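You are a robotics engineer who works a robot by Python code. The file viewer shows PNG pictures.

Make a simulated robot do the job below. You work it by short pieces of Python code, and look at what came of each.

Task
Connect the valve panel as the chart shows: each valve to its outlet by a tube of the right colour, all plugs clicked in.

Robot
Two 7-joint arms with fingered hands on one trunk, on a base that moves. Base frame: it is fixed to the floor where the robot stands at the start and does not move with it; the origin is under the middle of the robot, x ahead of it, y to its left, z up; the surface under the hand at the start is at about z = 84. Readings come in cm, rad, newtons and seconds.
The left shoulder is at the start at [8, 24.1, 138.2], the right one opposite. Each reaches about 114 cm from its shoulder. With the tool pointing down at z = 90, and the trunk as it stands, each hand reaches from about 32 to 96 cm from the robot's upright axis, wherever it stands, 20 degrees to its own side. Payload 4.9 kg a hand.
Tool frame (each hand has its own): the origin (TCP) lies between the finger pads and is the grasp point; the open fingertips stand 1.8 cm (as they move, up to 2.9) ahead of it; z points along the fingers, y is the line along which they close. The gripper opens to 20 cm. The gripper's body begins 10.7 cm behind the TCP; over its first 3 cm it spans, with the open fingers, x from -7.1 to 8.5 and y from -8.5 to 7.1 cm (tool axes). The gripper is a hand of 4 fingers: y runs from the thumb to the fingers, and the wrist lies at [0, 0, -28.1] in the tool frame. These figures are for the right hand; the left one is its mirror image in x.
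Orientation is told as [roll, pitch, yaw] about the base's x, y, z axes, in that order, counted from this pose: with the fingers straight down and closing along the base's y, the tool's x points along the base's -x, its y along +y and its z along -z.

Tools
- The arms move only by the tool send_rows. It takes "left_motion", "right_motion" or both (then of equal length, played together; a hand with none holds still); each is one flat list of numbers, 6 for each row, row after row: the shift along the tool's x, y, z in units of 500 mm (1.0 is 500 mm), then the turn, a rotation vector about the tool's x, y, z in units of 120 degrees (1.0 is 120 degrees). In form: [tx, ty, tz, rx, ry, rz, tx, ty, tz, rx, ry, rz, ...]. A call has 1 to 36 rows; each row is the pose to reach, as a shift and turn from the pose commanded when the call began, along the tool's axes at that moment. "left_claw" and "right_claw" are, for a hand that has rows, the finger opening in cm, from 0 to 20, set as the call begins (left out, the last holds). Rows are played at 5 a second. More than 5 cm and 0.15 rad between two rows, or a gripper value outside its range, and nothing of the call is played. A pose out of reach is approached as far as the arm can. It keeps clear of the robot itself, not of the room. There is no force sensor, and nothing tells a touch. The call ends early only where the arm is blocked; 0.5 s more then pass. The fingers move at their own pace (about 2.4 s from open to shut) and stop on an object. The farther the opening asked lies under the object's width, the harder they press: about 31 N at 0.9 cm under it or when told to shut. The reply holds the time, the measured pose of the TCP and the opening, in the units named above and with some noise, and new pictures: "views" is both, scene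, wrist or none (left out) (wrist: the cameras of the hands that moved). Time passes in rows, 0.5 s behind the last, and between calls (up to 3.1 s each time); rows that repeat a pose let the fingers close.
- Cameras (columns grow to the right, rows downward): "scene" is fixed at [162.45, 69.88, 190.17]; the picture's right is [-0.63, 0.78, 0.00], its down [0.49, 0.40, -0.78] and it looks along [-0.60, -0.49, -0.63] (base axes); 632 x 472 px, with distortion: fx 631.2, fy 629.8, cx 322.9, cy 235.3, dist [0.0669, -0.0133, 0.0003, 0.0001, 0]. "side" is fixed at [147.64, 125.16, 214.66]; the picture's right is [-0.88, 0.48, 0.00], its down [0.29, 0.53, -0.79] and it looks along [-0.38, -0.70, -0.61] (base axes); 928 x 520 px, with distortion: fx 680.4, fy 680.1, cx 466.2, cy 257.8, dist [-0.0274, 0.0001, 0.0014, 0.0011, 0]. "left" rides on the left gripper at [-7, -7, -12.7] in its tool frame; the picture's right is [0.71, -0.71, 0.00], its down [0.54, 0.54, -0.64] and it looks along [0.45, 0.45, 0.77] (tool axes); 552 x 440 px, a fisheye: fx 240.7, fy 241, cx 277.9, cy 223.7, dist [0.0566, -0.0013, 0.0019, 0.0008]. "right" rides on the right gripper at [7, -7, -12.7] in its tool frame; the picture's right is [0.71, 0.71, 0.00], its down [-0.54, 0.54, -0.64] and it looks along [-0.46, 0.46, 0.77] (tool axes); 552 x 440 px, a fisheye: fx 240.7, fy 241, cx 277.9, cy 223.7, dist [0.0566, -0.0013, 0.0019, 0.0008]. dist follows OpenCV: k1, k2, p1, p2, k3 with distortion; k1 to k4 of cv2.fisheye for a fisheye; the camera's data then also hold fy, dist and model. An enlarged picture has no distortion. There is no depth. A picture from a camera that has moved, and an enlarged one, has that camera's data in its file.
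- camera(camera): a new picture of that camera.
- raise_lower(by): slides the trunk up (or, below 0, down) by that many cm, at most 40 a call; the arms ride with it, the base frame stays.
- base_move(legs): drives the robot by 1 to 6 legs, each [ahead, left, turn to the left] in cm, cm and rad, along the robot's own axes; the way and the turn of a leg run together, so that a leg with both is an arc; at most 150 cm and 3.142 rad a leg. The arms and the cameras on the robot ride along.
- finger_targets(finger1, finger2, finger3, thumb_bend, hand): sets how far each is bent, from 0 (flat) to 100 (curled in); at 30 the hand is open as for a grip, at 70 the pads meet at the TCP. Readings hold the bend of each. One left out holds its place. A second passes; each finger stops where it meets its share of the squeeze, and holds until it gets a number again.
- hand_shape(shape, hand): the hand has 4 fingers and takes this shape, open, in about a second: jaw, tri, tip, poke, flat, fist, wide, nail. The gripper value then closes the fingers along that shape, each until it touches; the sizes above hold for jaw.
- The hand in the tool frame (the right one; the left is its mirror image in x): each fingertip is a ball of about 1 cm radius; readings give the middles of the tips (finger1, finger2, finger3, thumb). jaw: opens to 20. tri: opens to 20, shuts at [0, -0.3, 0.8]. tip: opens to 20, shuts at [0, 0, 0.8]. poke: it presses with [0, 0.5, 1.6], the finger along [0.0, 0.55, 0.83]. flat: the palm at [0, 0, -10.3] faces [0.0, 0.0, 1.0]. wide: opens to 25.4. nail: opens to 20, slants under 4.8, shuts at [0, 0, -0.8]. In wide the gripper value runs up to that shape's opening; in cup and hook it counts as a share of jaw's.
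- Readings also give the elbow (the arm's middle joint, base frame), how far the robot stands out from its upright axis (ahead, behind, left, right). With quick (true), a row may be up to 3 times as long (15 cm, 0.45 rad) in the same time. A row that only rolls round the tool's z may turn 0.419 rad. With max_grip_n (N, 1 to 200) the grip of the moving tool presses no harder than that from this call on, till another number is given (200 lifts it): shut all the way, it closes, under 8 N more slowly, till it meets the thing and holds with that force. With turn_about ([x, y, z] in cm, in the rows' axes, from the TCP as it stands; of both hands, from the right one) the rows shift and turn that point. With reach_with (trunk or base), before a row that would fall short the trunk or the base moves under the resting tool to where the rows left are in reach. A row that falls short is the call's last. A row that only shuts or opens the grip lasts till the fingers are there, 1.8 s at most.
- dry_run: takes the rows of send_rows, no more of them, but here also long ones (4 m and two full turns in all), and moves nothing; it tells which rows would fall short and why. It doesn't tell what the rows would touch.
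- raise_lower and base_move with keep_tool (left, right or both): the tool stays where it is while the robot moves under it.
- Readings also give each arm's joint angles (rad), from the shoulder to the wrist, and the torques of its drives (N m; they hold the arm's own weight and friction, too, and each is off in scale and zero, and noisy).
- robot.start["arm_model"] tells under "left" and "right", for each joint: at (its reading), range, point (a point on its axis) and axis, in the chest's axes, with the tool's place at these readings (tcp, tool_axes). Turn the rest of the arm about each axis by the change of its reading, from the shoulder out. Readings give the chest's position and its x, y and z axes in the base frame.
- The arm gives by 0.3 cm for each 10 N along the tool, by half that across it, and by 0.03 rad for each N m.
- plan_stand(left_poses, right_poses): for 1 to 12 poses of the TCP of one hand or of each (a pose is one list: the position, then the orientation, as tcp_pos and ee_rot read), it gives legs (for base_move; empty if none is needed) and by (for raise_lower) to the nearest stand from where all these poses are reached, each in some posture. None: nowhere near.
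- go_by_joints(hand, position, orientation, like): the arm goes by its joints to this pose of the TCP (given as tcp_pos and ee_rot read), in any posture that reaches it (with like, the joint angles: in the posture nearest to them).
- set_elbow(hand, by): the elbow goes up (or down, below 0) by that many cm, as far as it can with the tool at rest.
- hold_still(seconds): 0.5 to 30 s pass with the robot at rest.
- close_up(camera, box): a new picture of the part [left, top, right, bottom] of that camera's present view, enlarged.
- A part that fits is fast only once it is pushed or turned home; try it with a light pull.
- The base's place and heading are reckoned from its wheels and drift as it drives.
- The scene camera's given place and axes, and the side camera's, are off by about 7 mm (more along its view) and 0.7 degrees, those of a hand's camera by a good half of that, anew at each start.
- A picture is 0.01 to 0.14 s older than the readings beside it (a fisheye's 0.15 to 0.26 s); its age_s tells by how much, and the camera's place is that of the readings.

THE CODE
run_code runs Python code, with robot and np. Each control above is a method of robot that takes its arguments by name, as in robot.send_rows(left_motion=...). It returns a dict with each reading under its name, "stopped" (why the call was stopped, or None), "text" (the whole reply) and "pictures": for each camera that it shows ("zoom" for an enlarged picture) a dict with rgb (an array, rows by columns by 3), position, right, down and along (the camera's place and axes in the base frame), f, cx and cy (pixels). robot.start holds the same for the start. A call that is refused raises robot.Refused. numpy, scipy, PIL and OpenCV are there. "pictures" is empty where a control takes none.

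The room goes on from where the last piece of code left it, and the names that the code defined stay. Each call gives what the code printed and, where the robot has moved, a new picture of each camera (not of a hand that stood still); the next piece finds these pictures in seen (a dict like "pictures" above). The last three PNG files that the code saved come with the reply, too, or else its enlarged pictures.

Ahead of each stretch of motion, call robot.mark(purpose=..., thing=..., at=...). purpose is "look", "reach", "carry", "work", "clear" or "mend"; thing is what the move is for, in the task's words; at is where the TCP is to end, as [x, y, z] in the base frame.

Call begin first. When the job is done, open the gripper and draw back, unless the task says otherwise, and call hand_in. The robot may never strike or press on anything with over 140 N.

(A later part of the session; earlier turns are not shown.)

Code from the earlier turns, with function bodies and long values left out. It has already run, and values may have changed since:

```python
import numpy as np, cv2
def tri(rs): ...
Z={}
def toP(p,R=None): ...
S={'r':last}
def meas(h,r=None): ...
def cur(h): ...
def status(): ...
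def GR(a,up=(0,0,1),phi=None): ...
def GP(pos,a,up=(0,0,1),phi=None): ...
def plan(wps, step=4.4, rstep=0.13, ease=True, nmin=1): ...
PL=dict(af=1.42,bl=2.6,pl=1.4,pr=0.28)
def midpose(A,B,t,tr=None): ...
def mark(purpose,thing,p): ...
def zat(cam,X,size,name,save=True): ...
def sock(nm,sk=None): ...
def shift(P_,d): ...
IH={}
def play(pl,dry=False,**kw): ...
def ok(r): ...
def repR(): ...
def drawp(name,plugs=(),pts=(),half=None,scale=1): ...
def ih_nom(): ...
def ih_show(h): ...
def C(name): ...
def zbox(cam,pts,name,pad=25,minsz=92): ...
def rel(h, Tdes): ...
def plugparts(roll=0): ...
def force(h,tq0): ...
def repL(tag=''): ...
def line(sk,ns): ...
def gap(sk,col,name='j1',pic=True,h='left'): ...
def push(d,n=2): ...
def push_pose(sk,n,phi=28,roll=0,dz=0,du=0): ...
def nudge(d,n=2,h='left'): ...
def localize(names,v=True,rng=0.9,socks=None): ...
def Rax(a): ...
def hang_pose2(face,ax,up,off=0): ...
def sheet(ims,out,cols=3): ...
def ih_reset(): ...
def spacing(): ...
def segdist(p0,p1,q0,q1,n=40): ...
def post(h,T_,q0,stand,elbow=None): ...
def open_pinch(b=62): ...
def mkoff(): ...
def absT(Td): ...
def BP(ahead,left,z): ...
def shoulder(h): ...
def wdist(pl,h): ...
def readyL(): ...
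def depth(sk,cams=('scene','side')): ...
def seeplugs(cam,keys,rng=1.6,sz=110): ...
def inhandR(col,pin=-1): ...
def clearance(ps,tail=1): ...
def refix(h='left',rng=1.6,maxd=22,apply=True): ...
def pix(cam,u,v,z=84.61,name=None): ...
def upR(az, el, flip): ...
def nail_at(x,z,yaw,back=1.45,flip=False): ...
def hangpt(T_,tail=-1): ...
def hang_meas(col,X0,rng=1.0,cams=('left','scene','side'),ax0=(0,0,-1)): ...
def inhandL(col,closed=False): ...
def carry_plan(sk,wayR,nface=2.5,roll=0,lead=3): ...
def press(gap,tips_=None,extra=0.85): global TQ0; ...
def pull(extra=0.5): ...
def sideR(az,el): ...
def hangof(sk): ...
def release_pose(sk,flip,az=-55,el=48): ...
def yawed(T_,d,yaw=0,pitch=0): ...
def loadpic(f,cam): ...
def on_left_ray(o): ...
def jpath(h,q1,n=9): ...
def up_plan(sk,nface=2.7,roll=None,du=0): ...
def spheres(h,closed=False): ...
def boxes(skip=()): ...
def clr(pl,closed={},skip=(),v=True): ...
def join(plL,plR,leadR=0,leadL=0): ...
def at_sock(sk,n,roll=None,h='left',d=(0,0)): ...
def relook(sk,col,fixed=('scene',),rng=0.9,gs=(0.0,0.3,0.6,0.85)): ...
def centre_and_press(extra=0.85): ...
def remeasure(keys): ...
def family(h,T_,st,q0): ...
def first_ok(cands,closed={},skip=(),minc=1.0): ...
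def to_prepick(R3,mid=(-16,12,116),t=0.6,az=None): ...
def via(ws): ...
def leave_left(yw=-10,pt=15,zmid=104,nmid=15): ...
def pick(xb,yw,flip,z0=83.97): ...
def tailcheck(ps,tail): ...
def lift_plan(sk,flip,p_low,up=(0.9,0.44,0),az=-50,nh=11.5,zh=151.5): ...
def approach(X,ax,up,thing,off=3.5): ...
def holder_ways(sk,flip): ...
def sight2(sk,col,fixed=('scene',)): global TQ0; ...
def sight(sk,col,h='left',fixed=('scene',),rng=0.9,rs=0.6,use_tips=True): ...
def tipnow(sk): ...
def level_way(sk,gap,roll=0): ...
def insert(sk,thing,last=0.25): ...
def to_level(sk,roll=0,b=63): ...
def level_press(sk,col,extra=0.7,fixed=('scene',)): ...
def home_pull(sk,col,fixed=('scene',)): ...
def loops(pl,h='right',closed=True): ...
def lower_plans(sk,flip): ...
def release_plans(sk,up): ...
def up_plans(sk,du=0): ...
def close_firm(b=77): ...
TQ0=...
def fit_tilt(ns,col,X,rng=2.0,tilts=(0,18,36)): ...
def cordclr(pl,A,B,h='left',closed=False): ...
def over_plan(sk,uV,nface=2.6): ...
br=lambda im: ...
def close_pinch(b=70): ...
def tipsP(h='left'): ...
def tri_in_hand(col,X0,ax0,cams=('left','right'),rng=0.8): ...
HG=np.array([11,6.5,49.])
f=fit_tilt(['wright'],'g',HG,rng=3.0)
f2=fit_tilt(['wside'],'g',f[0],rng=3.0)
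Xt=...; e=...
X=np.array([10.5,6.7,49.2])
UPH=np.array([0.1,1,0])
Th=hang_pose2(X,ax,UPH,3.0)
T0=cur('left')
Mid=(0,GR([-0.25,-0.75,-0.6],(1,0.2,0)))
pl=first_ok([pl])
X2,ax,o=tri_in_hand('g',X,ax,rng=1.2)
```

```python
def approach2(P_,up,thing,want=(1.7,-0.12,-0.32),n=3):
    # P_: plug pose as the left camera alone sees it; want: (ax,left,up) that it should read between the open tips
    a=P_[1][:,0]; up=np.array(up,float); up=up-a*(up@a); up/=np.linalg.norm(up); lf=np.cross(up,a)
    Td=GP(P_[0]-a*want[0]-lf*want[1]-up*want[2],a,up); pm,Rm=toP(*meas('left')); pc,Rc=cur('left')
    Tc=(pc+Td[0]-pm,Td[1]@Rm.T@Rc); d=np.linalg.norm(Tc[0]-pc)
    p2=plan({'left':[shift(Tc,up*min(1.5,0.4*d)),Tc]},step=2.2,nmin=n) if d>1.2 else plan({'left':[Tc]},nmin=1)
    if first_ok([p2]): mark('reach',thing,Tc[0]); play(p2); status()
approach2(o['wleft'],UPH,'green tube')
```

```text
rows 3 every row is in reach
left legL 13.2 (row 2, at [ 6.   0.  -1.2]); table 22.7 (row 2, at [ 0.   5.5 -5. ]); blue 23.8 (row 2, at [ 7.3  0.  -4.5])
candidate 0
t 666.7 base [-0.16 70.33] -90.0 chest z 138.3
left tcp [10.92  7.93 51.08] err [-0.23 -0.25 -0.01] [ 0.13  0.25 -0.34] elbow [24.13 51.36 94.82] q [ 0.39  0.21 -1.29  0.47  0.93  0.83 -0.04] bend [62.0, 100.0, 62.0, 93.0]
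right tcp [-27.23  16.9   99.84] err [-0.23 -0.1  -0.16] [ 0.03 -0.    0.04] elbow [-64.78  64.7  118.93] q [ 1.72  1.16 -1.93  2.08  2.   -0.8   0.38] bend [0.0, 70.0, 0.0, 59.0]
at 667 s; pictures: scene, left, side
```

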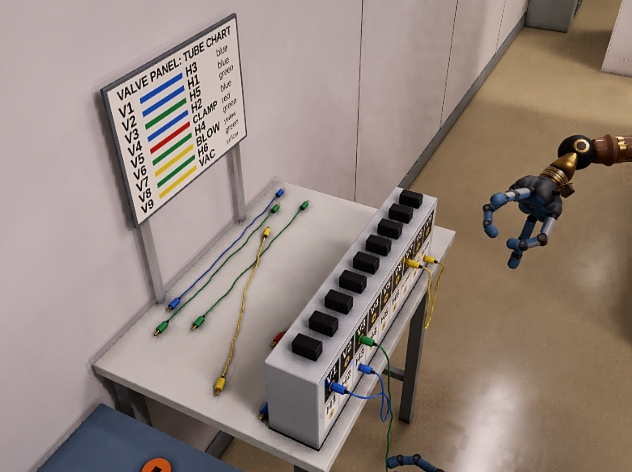

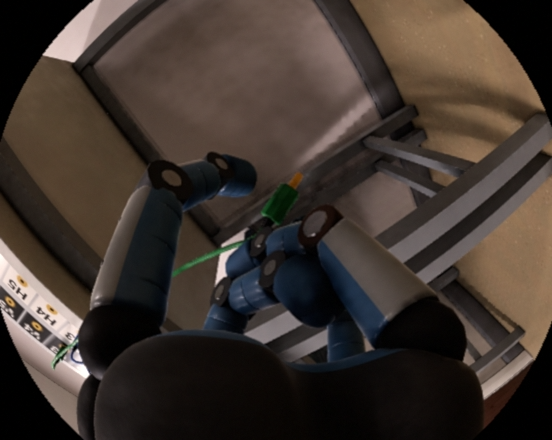

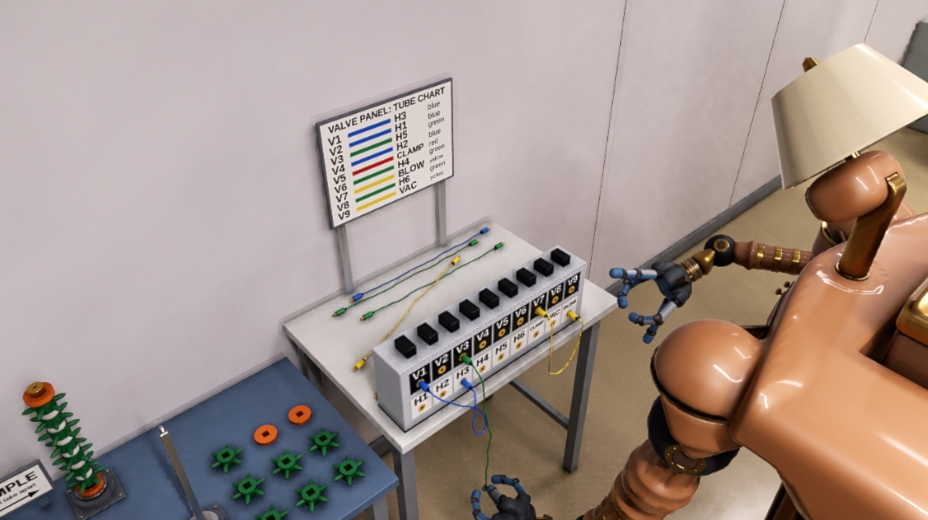

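```python
X2,ax,o=tri_in_hand('g',o['wleft'][0],ax,rng=0.5); print(IH['left']['R'])
```

```text
['wleft'] [10.81  6.07 49.31] axis [-0.26 -0.37 -0.89] d [ 0.06 -0.17 -0.24] [ 3.  -1.4  0.9] ['188/208']
['wright'] [10.65  6.49 49.28] axis [-0.25 -0.4  -0.88] d [0.04 0.04 0.02] [0.7 0.2 0.1] ['23/44']
tri [10.65  6.5  49.3 ] [0.01 0.01]
left only left face from pinch (ax,left,up) [ 1.76 -0.49 -0.28] axis left/up deg [0.7 1.4]
tri left face from pinch (ax,left,up) [ 1.63 -0.3   0.12] axis left/up deg [0.7 1.4]
[[-0.01 -1.   -0.05]
 [-0.79  0.04 -0.61]
 [ 0.61  0.04 -0.79]]
at 667 s; pictures: a.png
```

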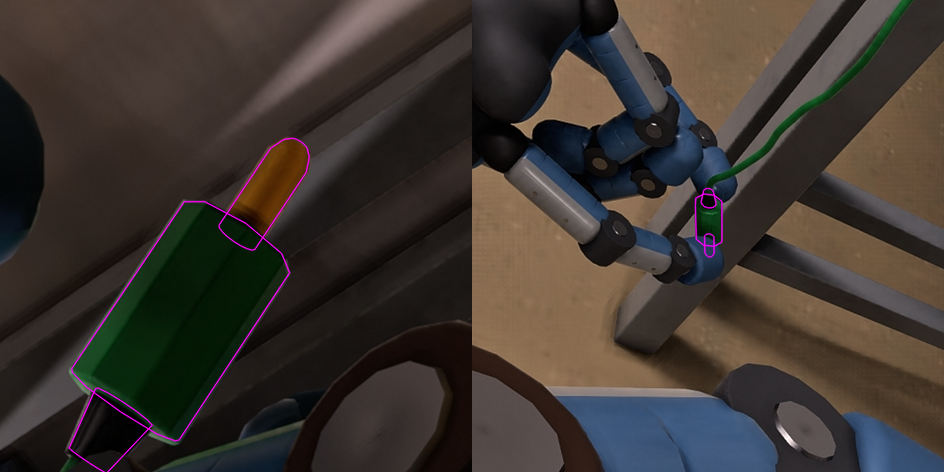

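```python
upv=UPH-ax*(UPH@ax); upv/=np.linalg.norm(upv); lf=np.cross(upv,ax); nudge(-0.42*lf,1); status()
```

```text
t 667.4 base [-0.16 70.33] -90.0 chest z 138.3
left tcp [11.42  7.93 50.97] err [-0.13 -0.21 -0.02] [ 0.11  0.13 -0.34] elbow [24.41 51.82 94.68] q [ 0.41  0.21 -1.31  0.47  0.91  0.83 -0.04] bend [62.0, 100.0, 62.0, 93.0]
right tcp [-27.23  16.89  99.84] err [-0.23 -0.11 -0.16] [ 0.03 -0.    0.04] elbow [-64.78  64.7  118.93] q [ 1.72  1.16 -1.93  2.08  2.   -0.8   0.38] bend [0.0, 70.0, 0.0, 59.0]
at 667 s; pictures: scene, left, side
```

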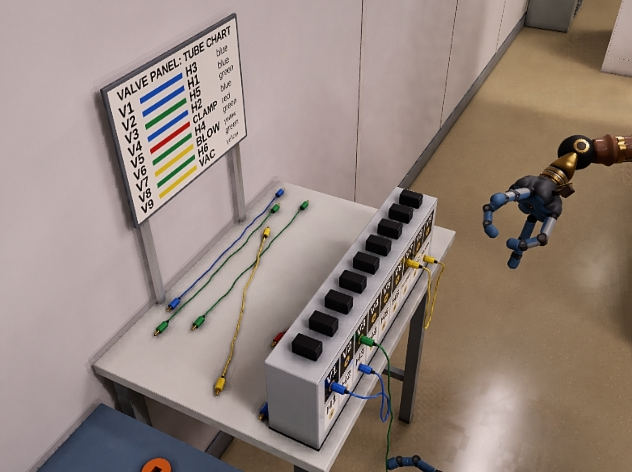

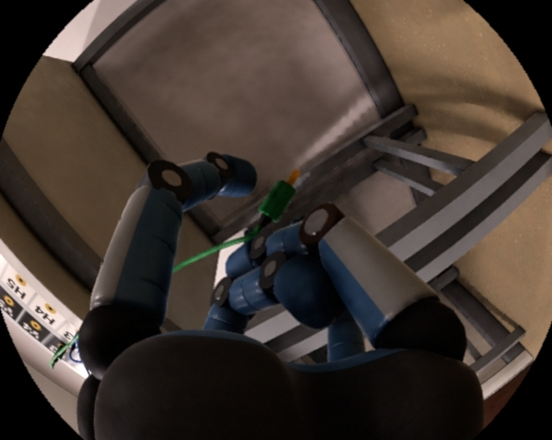

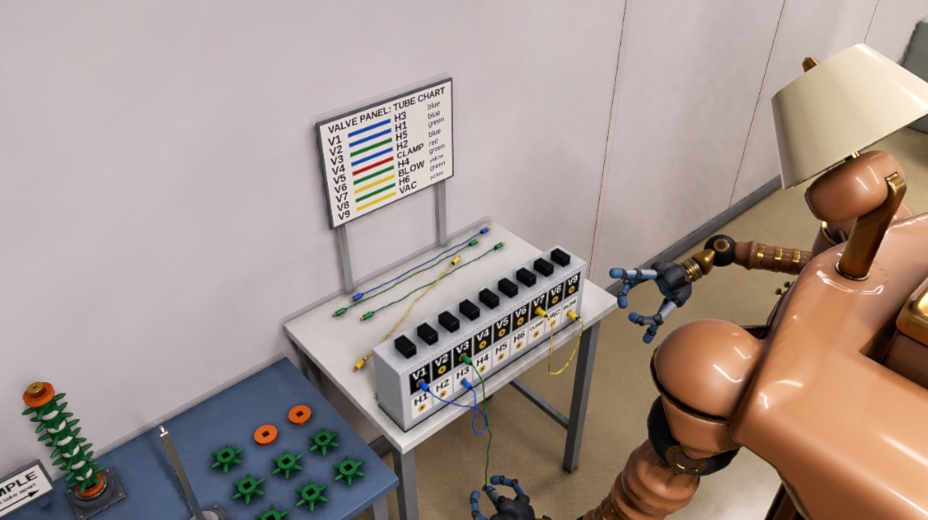

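```python
X2,ax,o=tri_in_hand('g',o['wleft'][0],ax,rng=0.4)
```

```text
['wleft'] [10.9   6.12 49.36] axis [-0.26 -0.37 -0.89] d [ 0.01 -0.02  0.03] [ 4.5 -0.1 -0. ] ['186/207']
['wright'] [10.76  6.47 49.13] axis [-0.25 -0.39 -0.89] d [ 0.07  0.04 -0.01] [ 0.3  0.9 -0.6] ['21/44']
tri [10.69  6.54 49.32] [0.06 0.06]
left only left face from pinch (ax,left,up) [ 1.7  -0.04 -0.3 ] axis left/up deg [0.8 1.5]
tri left face from pinch (ax,left,up) [1.57 0.15 0.11] axis left/up deg [0.8 1.5]
at 667 s; pictures: a.png
```

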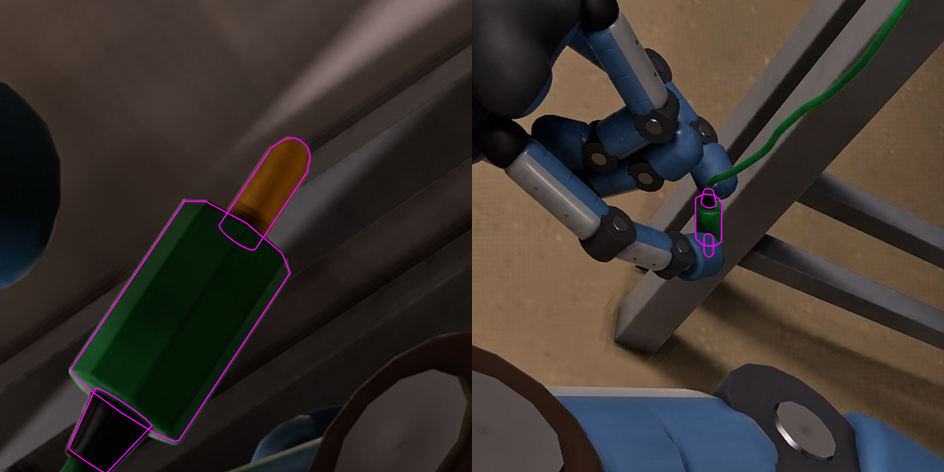

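```python
close_pinch(70)
```

```text
bend [66.0, 100.0, 66.0, 93.0] spacing 3.05 [-1.61  0.04  1.21  1.44  0.03  1.15]
at 669 s; pictures: scene, side
```

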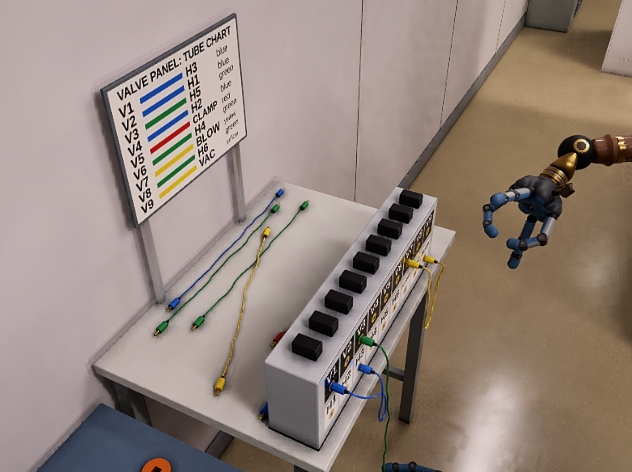

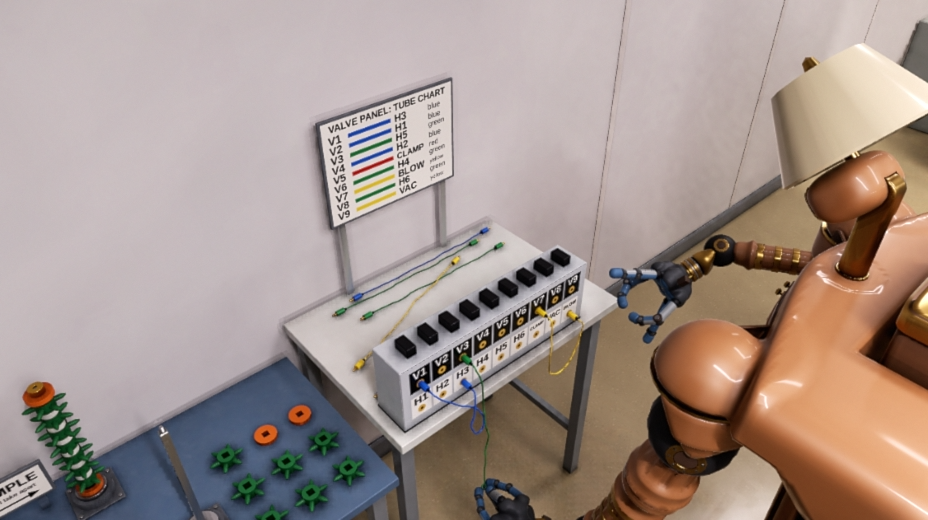

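```python
def seat(col):
    im=inhandL(col,closed=True); t=np.array(S['r']['left_fingertips'])[[0,2]]; m=t.mean(0); n0=ih_nom()
    c=toP(*meas('left')); cam=c[1].T@(C('i1')['position']-c[0]); ctr=IH['left']['p']-IH['left']['R'][:,0]*1.75; d=ctr-cam
    k=(m[0]-0.11-cam[0])/d[0]; IH['left']['p']=cam+(IH['left']['p']-cam)*k; print('by tips',end=' '); ih_show('left')
    r=n0['R'].T@(IH['left']['p']-m); print('rel to tips',r,'roll',np.degrees(np.arctan2(*(n0['R'].T@IH['left']['R'][:,1])[[2,1]])).round(0),'spacing %.2f'%spacing()); sheet([br(im)],'a',1); return r
seat('g')
```

```text
left face from pinch (ax,left,up) [ 1.97 -0.08 -0.63] axis left/up deg [1.3 2.8]
edges 146
by tips left face from pinch (ax,left,up) [1.75 0.23 0.06] axis left/up deg [1.3 2.8]
rel to tips [1.6  0.15 0.3 ] roll -0.0 spacing 3.05
at 669 s; pictures: a.png
```

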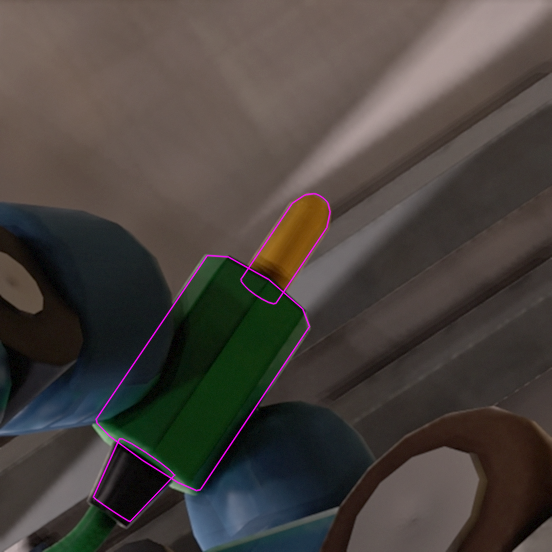

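```python
ih_reset(); ROLL=-3; plF=over_plan('H5',sock('V3')[0],nface=2.5); plF=first_ok([plF],{'left':True})
if plF:
    mark('carry','green tube',plF['left'][-1][0]); k=15
    play({'left':plF['left'][:k]}); t=np.array(S['r']['left_fingertips'])[[0,2]]; print(cur('left')[0],t.ravel(),spacing())
    if spacing()>2.85: play({'left':plF['left'][k:]}); status(); print(np.array(S['r']['left_fingertips'])[[0,2]].ravel(),spacing())
```

```text
rows 30 every row is in reach
left panel 3.3 (row 29, at [ 0.  -4.5 -5. ]); table 4.4 (row 29, at [1.5 0.  0.9]); blocks 7.1 (row 29, at [ -7.   -7.  -12.7])
candidate 0
[21.68 15.47 88.87] [-1.22 -0.03  1.11  1.79  0.14  1.09] 3.014863180975216
t 677.1 base [-0.16 70.33] -90.0 chest z 138.29
left tcp [-0.01  5.   89.76] err [ 0.04 -0.07 -0.18] [-0.02 -0.21 -0.2 ] elbow [ 31.46  18.43 136.83] q [ 0.25  1.59 -2.25  1.99  0.6  -1.28 -1.03] bend [68.0, 100.0, 66.0, 92.0]
right tcp [-27.22  16.91  99.85] err [-0.22 -0.09 -0.15] [ 0.03 -0.    0.04] elbow [-64.86  64.75 119.04] q [ 1.72  1.16 -1.93  2.08  2.   -0.79  0.38] bend [0.0, 70.0, 0.0, 59.0]
[-1.22 -0.03  1.11  1.79  0.14  1.09] 3.014863180975216
at 677 s; pictures: scene, left, side
```

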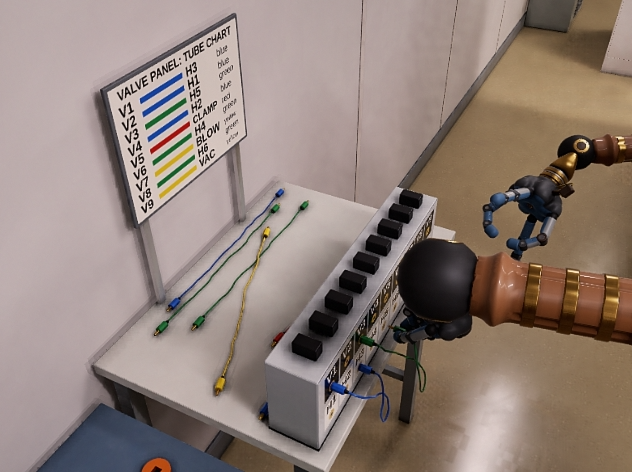

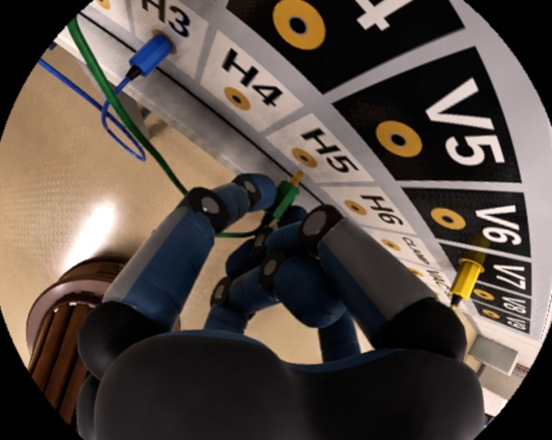

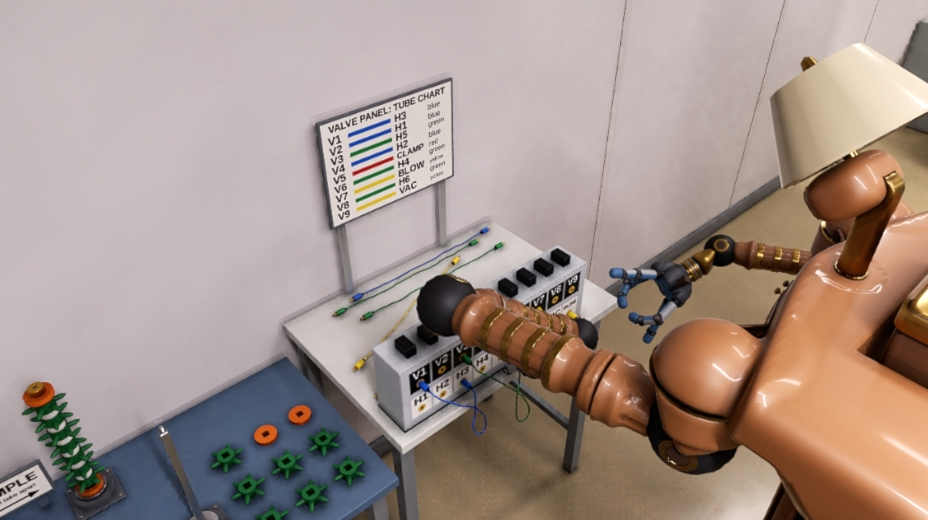

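```python
sight2('H5','g',('scene','right'))
```

```text
left [('H5', 60), ('V4', 60), ('V5', 60), ('V6', 57), ('H4', 49)] shift [-0.26 -0.17  0.2 ] rot [ 0.09 -0.05  0.01] res 0.5
scene [('V4', 60), ('H4', 26), ('H5', 49), ('H6', 60)] shift [-0.   -0.02  0.01] rot [ 0. -0.  0.] res 0.3
right [('V5', 60), ('V6', 60), ('H4', 32), ('H5', 56), ('H6', 49), ('V4', 40), ('V5', 55), ('V6', 55), ('V8', 60), ('H7', 52), ('H8', 59)] shift [0.05 0.03 0.16] rot [-0.    0.06 -0.1 ] res 0.4
left face from pinch (ax,left,up) [ 1.86 -0.28 -0.28] axis left/up deg [-1.7  0.8]
edges [np.int64(125), np.int64(72), np.int64(29)]
tip - socket (u,n,z) [-0.5   0.9  -0.14] face [-0.46  2.35 -0.16] axis err deg (u,z) [-1.8  0.8]
tips [-1.22 -0.03  1.11  1.79  0.14  1.09] left by tips -0.29
off [-0.22 -0.23  0.13]
at 678 s; pictures: a.png
```

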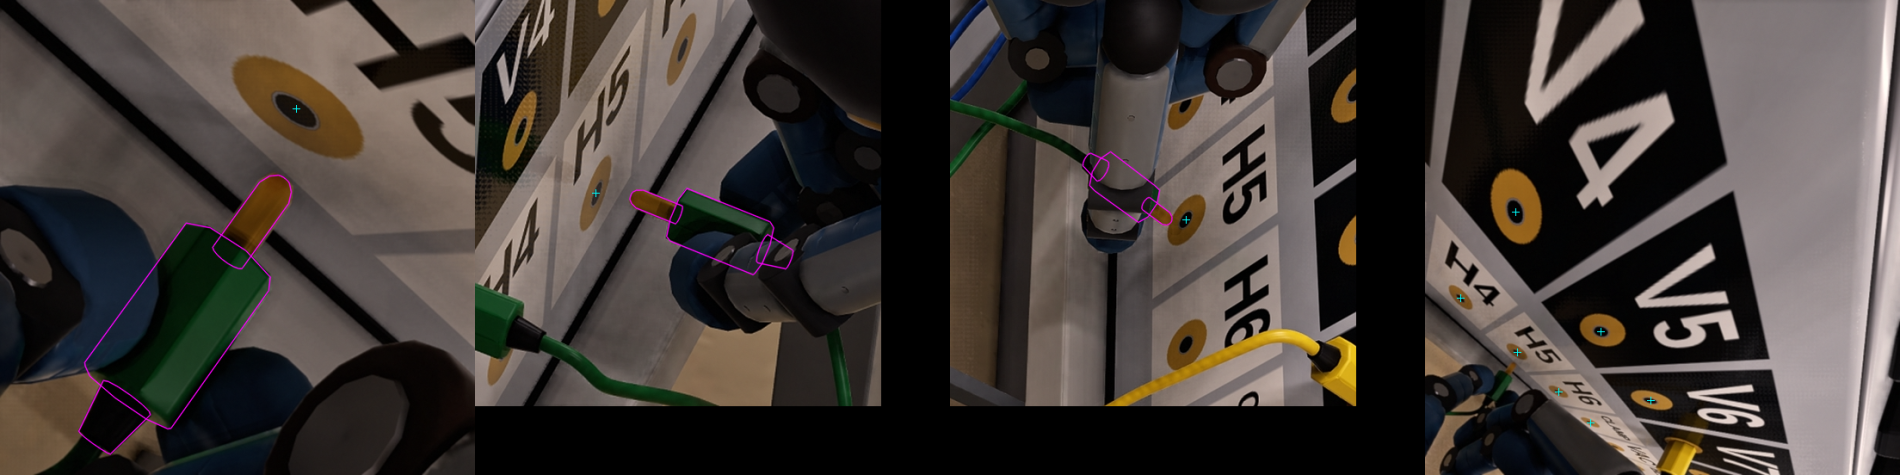

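```python
def lineup(sk,thing,n=1.85):
    mark('work',thing,at_sock(sk,0.4)[0]); t=tipnow(sk); n0=t[1]+PL['pl']
    play({'left':line(sk,[max(n,0.5*(n0+n)),n])}); print('tip now',tipnow(sk))
lineup('H5','green tube')
```

```text
tip now [-0.15  0.37 -0.01]
at 678 s; pictures: scene, left, side
```

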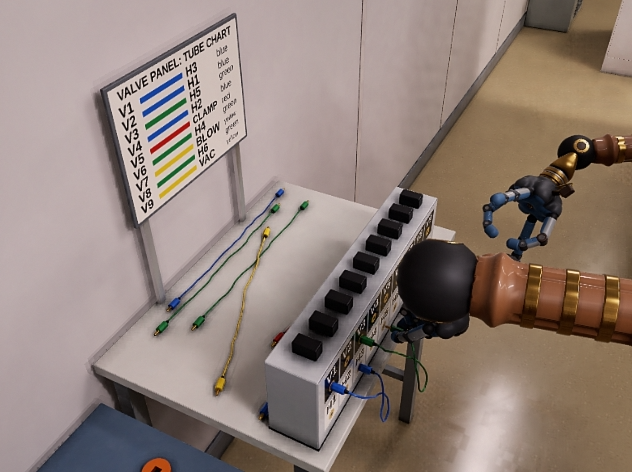

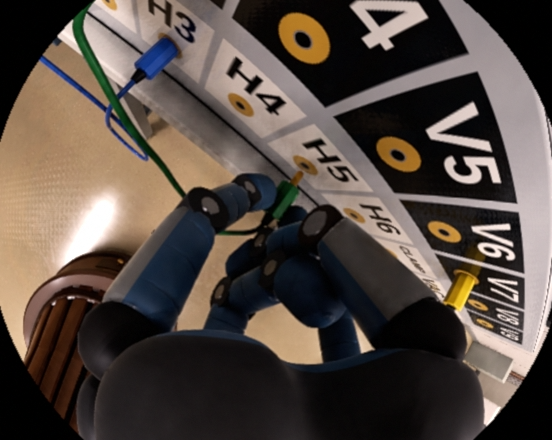

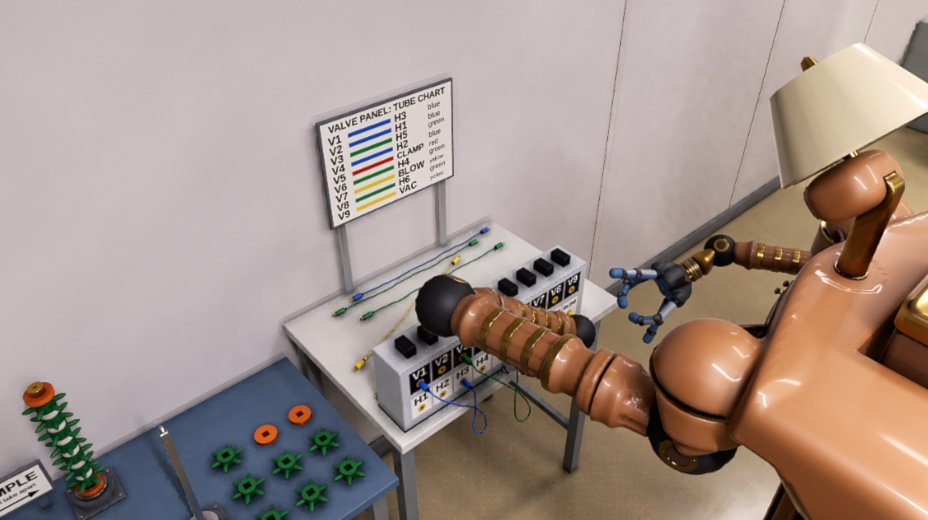

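```python
sight2('H5','g',('scene','right'))
```

```text
left [('H5', 60), ('V4', 60), ('V5', 60), ('V6', 60), ('H4', 60), ('H5', 37)] shift [-0.12  0.02  0.23] rot [ 0.04 -0.07  0.07] res 0.6
scene [('V4', 59), ('H4', 24), ('H5', 38), ('H6', 54)] shift [-0.01 -0.02  0.01] rot [ 0. -0.  0.] res 0.3
right [('V5', 60), ('V6', 60), ('H5', 56), ('H6', 48), ('V5', 58), ('V6', 55), ('V8', 60), ('H6', 30), ('H7', 54), ('H8', 58)] shift [0.06 0.02 0.17] rot [ 0.    0.06 -0.11] res 0.5
left face from pinch (ax,left,up) [ 2.01 -0.3  -0.31] axis left/up deg [-2.2  0.8]
edges [np.int64(97), np.int64(49), np.int64(20)]
tip - socket (u,n,z) [-0.09  0.42 -0.02] face [-0.07  1.86 -0.01] axis err deg (u,z) [-0.5 -0.1]
tips [-1.22 -0.03  1.11  1.79  0.14  1.09] left by tips -0.29
off [-0.13 -0.03  0.15]
at 678 s; pictures: a.png
```

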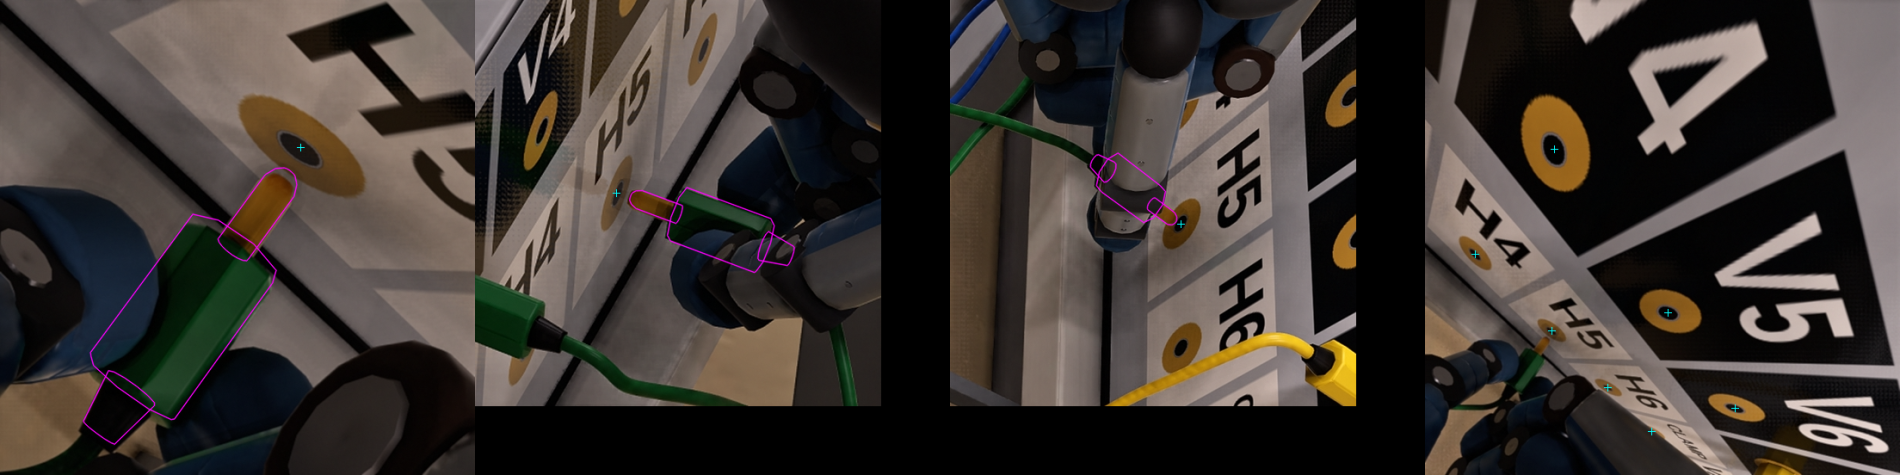

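```python
def insert2(sk,thing,last=0.25,du=0.0):
    mark('work',thing,at_sock(sk,0.4)[0]); t0=np.array(S['r']['left_fingertips'])[[0,2]]; t=tipnow(sk)
    ns=[n for n in (2.2,1.9,1.62,1.35,1.05,0.7) if n<t[1]+PL['pl']-0.1]+[last]
    up=np.array([np.sin(np.radians(ROLL)),0,np.cos(np.radians(ROLL))])
    rows=[shift(T_,up*np.interp(n,[0.25,0.62,0.95,1.25],[0.27,0.2,0.08,0])+[du,0,0]) for n,T_ in zip(ns,line(sk,ns))]
    play({'left':rows[:-2]}); repL('start'); t1=np.array(S['r']['left_fingertips'])[[0,2]]; print('tip',tipnow(sk),'fingers moved',(t1-t0).ravel())
    if np.abs(t1-t0).max()>0.2: print('stub?'); S['rest']=rows[-2:]; return False
    play({'left':rows[-2:]}); repL('in'); print('tip',tipnow(sk)); return True
insert2('H5','green tube',du=0.03)
```

```text
start err [-0.07  0.06 -0.11] F on plug [ 0. -2.  0.] tips [-1.22 -0.03  1.11  1.8   0.31  1.04]
tip [ 0.06 -0.23  0.13] fingers moved [ 0.    0.    0.    0.01  0.17 -0.05]
in err [-0.06  0.04 -0.02] F on plug [ 0. -6.  0.] tips [-1.17  0.28  1.05  1.73  0.4   1.05]
tip [ 0.06 -1.05  0.41]
at 680 s; pictures: scene, left, side
```

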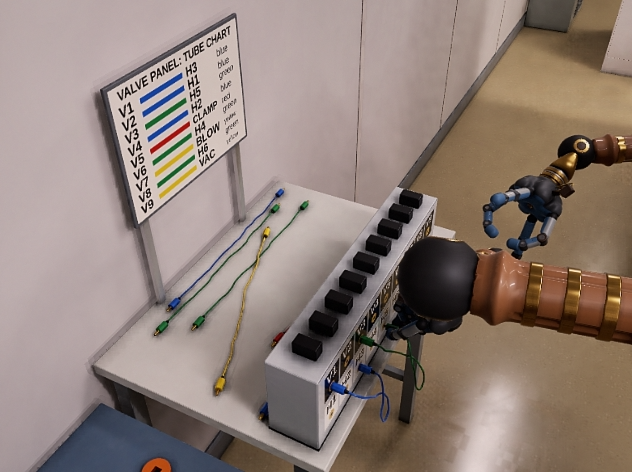

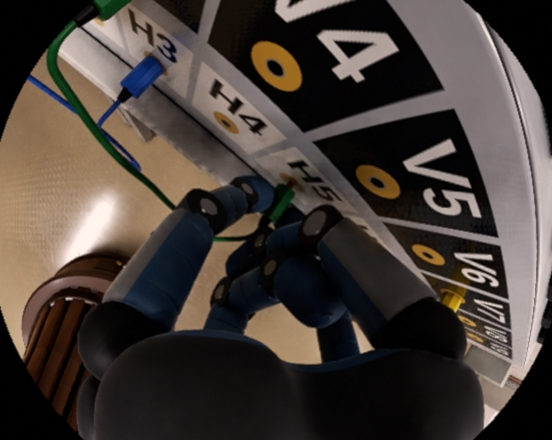

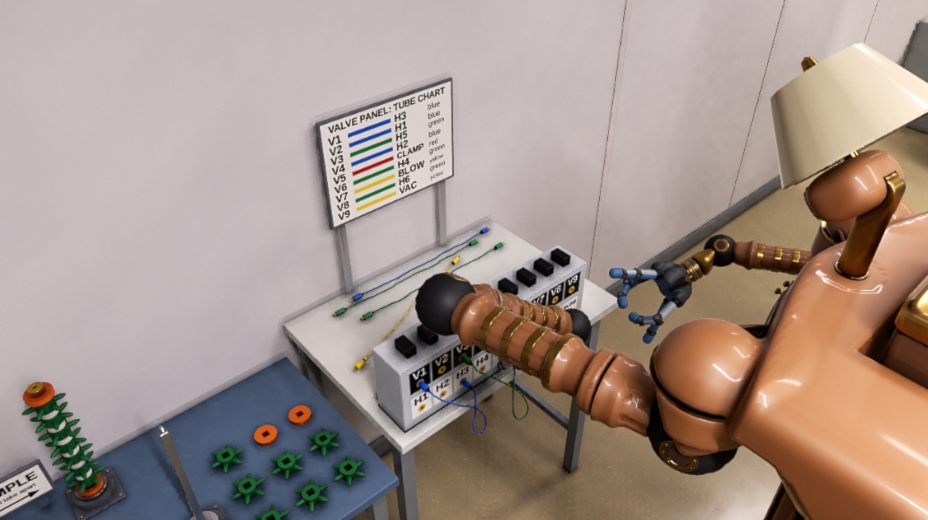

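```python
ims=relook('H5','g',gs=(0.6,0.85,1.1)); sheet(ims,'b',2)
```

```text
gap 0.57 axis(u,z) [2.8 5.7] 136 grip point [-0.14  2.36 -0.2 ] tips [ 1.36  2.46  0.49 -1.53  2.45  0.27]
at 680 s; pictures: b.png
```

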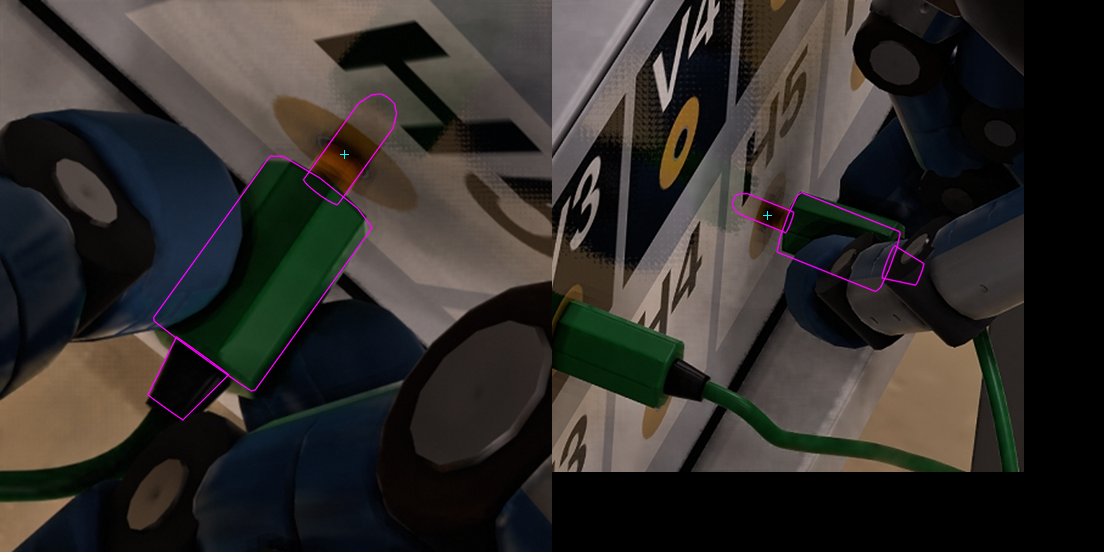

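```python
def press(gap,tips_=None,extra=1.15,b=76):
    global TQ0
    t=S['tips'].mean(0) if tips_ is None else tips_
    T_=cur('left'); d=np.array([-t[0],-(gap+extra),-t[2]-0.03]); fr=(0.25,0.5,0.7,0.87,1.0)
    pl={'left':[shift(T_,[d[0]*min(1,2*f),d[1]*f,d[2]*min(1,2*f)]) for f in fr]}
    r=play(pl,dry=True)
    if ok(r) and close_firm(b):
        TQ0=np.array(S['r']['left_joint torques']); S['e0']=toP(*meas('left'))[0]-cur('left')[0]
        play(pl); repL('push'); print('e0',S['e0'],'spacing %.2f'%spacing())
def pull(extra=0.45):
    e=toP(*meas('left'))[0]-cur('left')[0]; d=max(0,e[1]-min(S['e0'][1],0.0))+extra
    nudge([0,min(d,1.45),0],3); repL('pull %.2f'%d); print('spacing %.2f'%spacing())
to_level('H5',b=64)
```

```text
rows 8 every row is in reach
left panel 1.2 (row 0, at [4.  0.  0.9]); table 3.5 (row 7, at [ 0.   2.7 -3.4]); H3 4.6 (row 1, at [-6.   0.  -1.2])
candidate 0
bend [64.0, 100.0, 64.0, 92.0] spacing 4.92
t 683.5 base [-0.16 70.33] -90.0 chest z 138.35
left tcp [-0.15  3.44 88.65] err [-0.28 -0.05 -0.05] [0.22 0.01 0.1 ] elbow [ 31.59  24.35 116.18] q [ 0.28  1.12 -2.38  1.75 -0.48 -1.8  -0.93] bend [64.0, 100.0, 64.0, 93.0]
right tcp [-27.24  16.88  99.84] err [-0.24 -0.12 -0.16] [ 0.03 -0.    0.04] elbow [-64.97  64.76 118.89] q [ 1.72  1.16 -1.93  2.08  2.   -0.8   0.39] bend [0.0, 70.0, 0.0, 59.0]
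at 684 s; pictures: scene, left, side
```

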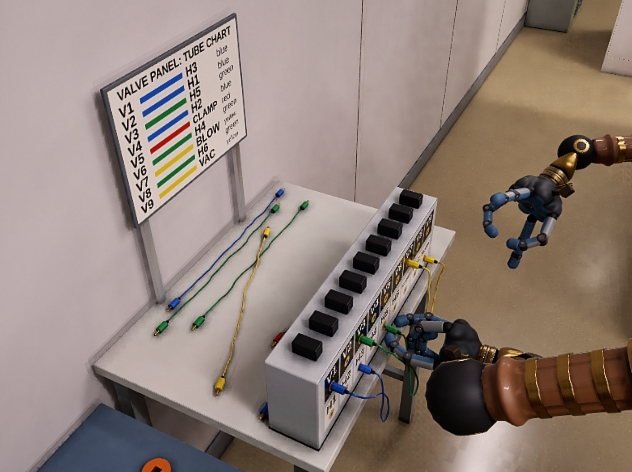

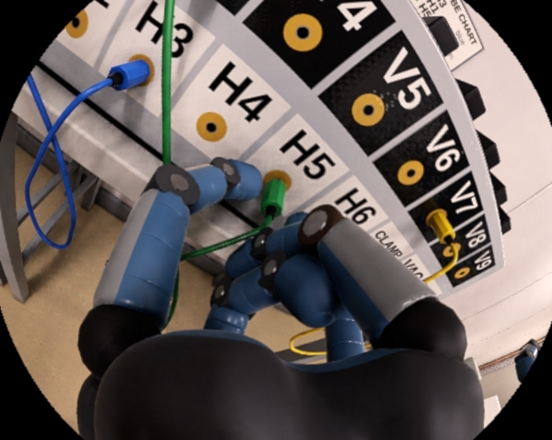

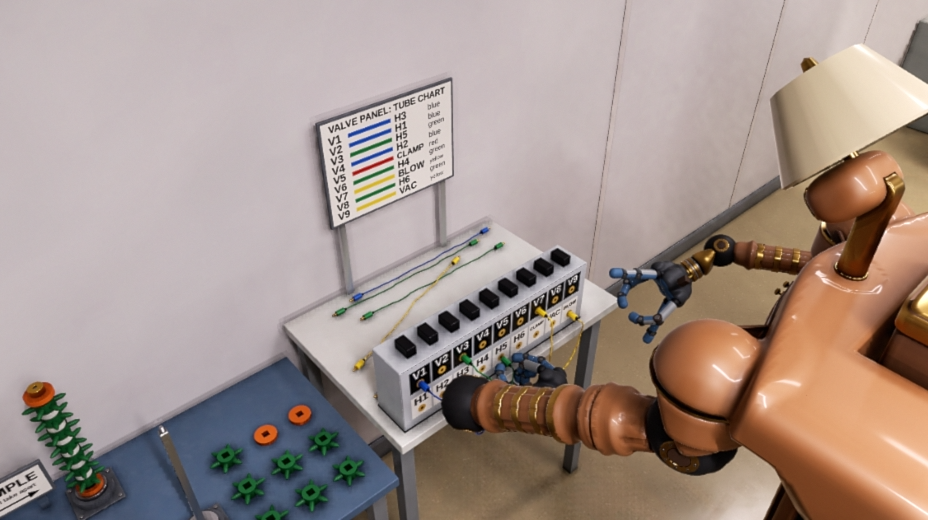

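```python
level_press('H5','g',extra=1.15)
```

```text
gap 0.71 axis(u,z) [-1.4  4. ] 205 grip point [ 0.11  2.51 -0.15] tips [ 2.27  2.54 -0.19 -2.65  2.65 -0.24]
rows 5 every row is in reach
bend [67.0, 100.0, 69.0, 93.0] spacing 2.82
push err [-0.26  0.31 -0.07] F on plug [-1. -6.  1.] tips [-1.26  0.    0.67  1.06  0.02  0.59]
e0 [-0.2   0.04 -0.08] spacing 2.32
at 687 s; pictures: scene, left, side, b.png
```

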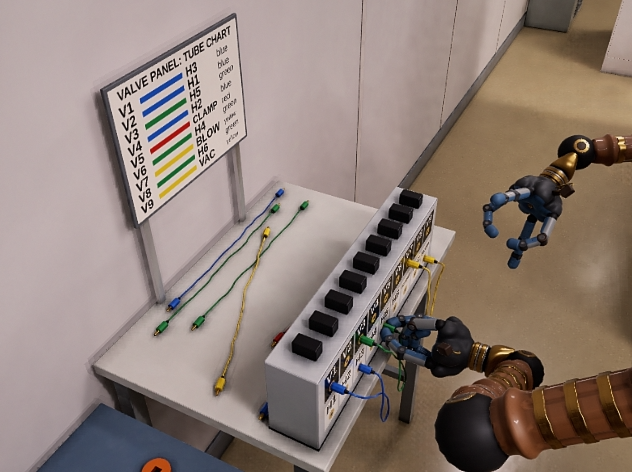

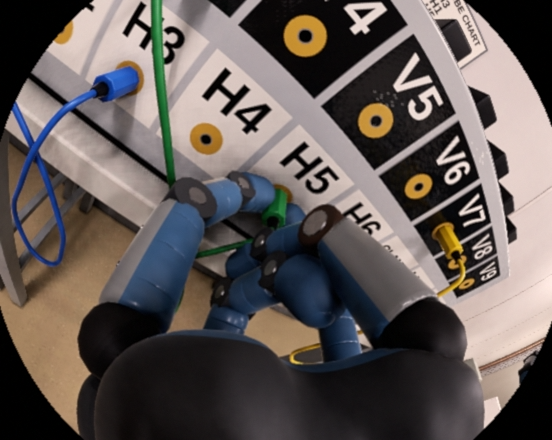

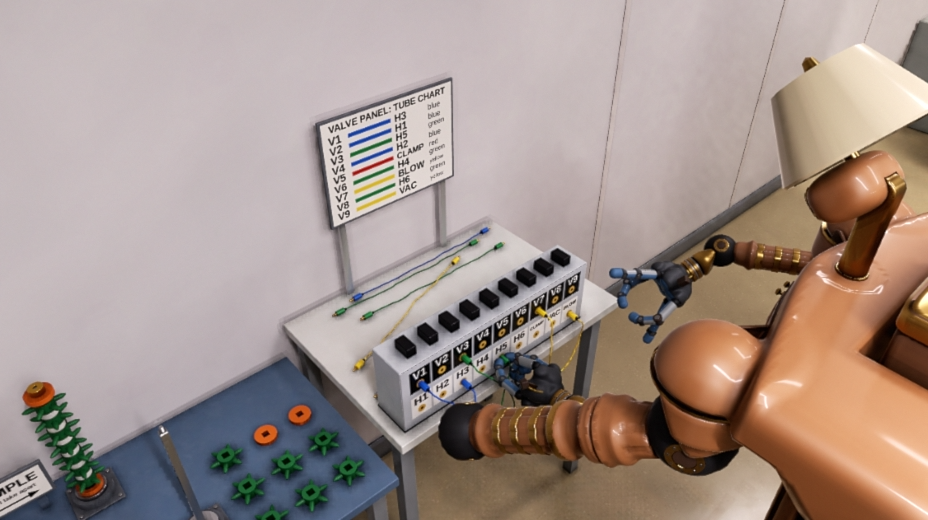

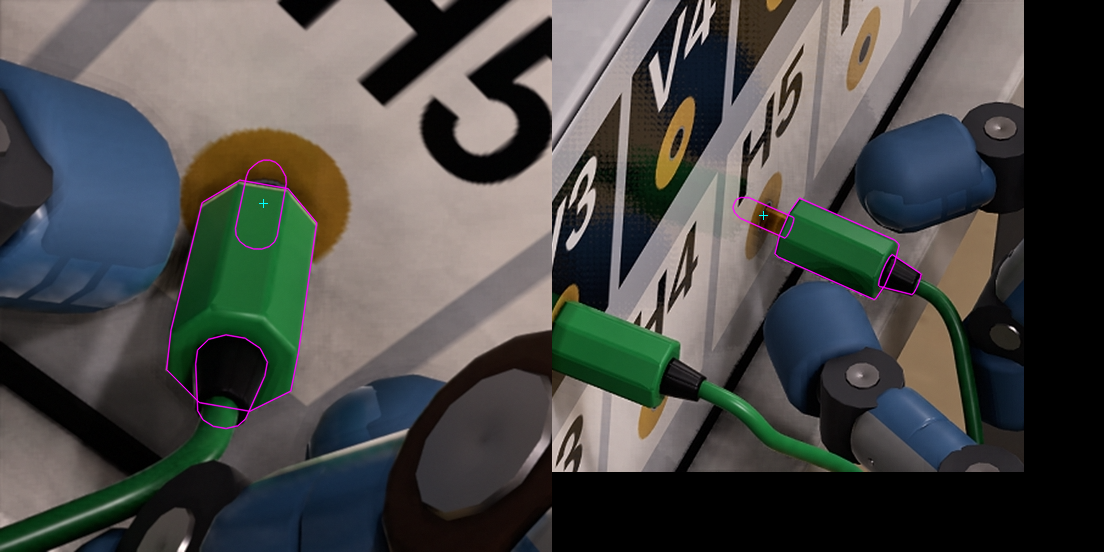

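```python
ims=relook('H5','g',gs=(0,0.3,0.6)); zat('right',sock('H5')+[0,2,0],92,'a3',0); sheet(ims+[br(cv2.resize(Z['a3']['rgb'][138:414,138:414],None,fx=2,fy=2,interpolation=cv2.INTER_CUBIC))],'b',3)
```

```text
gap 0.06 axis(u,z) [-1.8  2. ] 128 grip point [ 0.09  1.85 -0.06] tips [ 1.2   1.11 -0.08 -1.12  1.18 -0.1 ]
at 688 s; pictures: b.png
```

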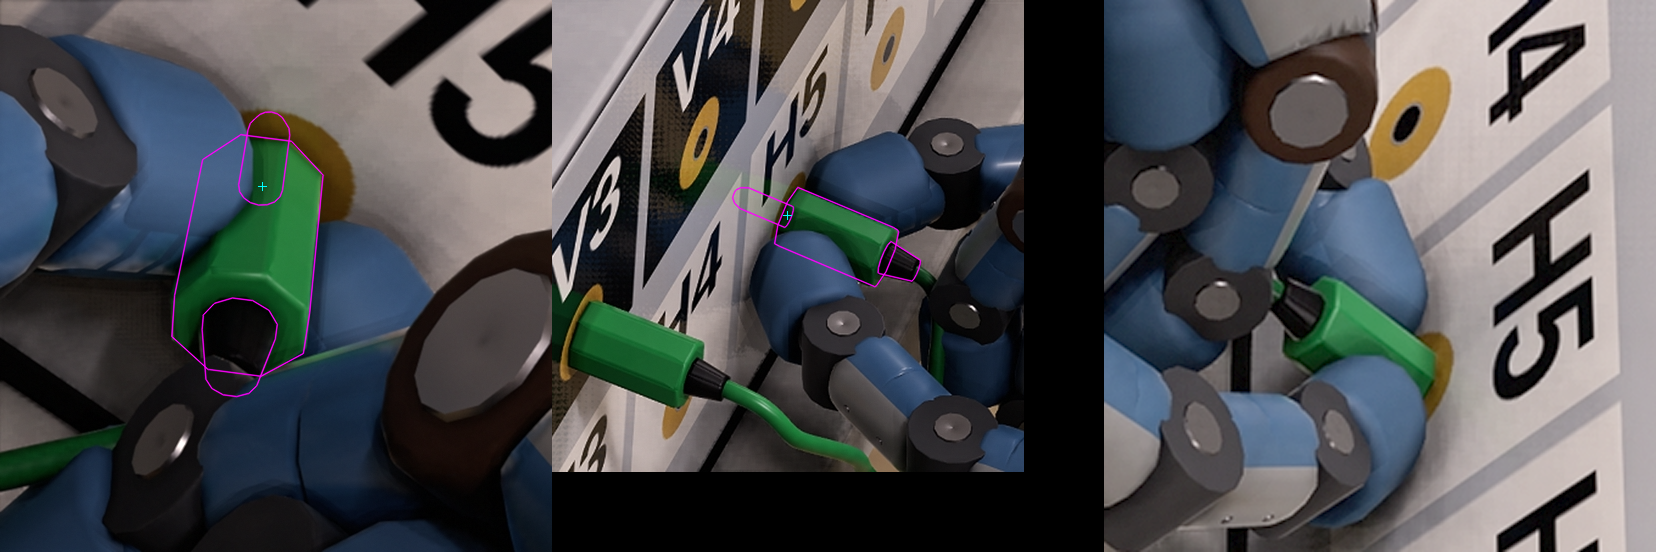

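```python
nudge([0.05,0.9,0],3); repL('pull'); print('spacing %.2f'%spacing())
```

```text
pull err [-0.2  -0.46 -0.11] F on plug [3. 9. 1.] tips [-1.24  0.15  0.68  1.21 -0.04  0.63]
spacing 2.46
at 689 s; pictures: scene, side
```

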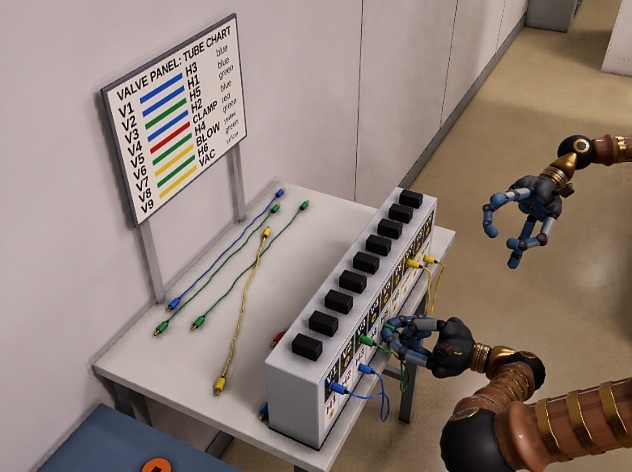

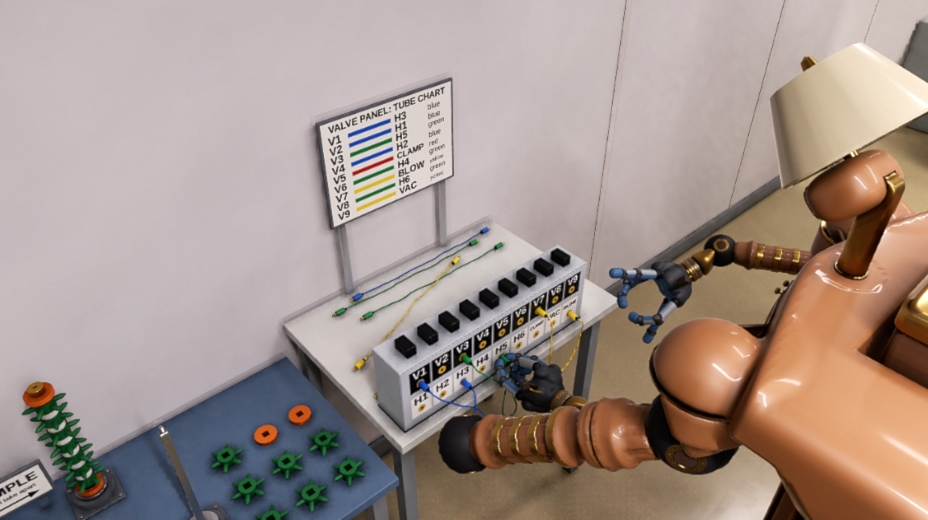

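```python
ims=relook('H5','g',gs=(0,0.3,0.6)); ims+=depth('H5',('scene',)); sheet(ims,'b',3)
```

```text
gap 0.06 axis(u,z) [-2.8  1.1] 124 grip point [ 0.13  1.86 -0.02] tips [ 1.31  1.4  -0.16 -1.14  1.43  0.03]
H5 ['scene gap 0.05 ax [-2.4  2. ] n46']
at 689 s; pictures: b.png
```

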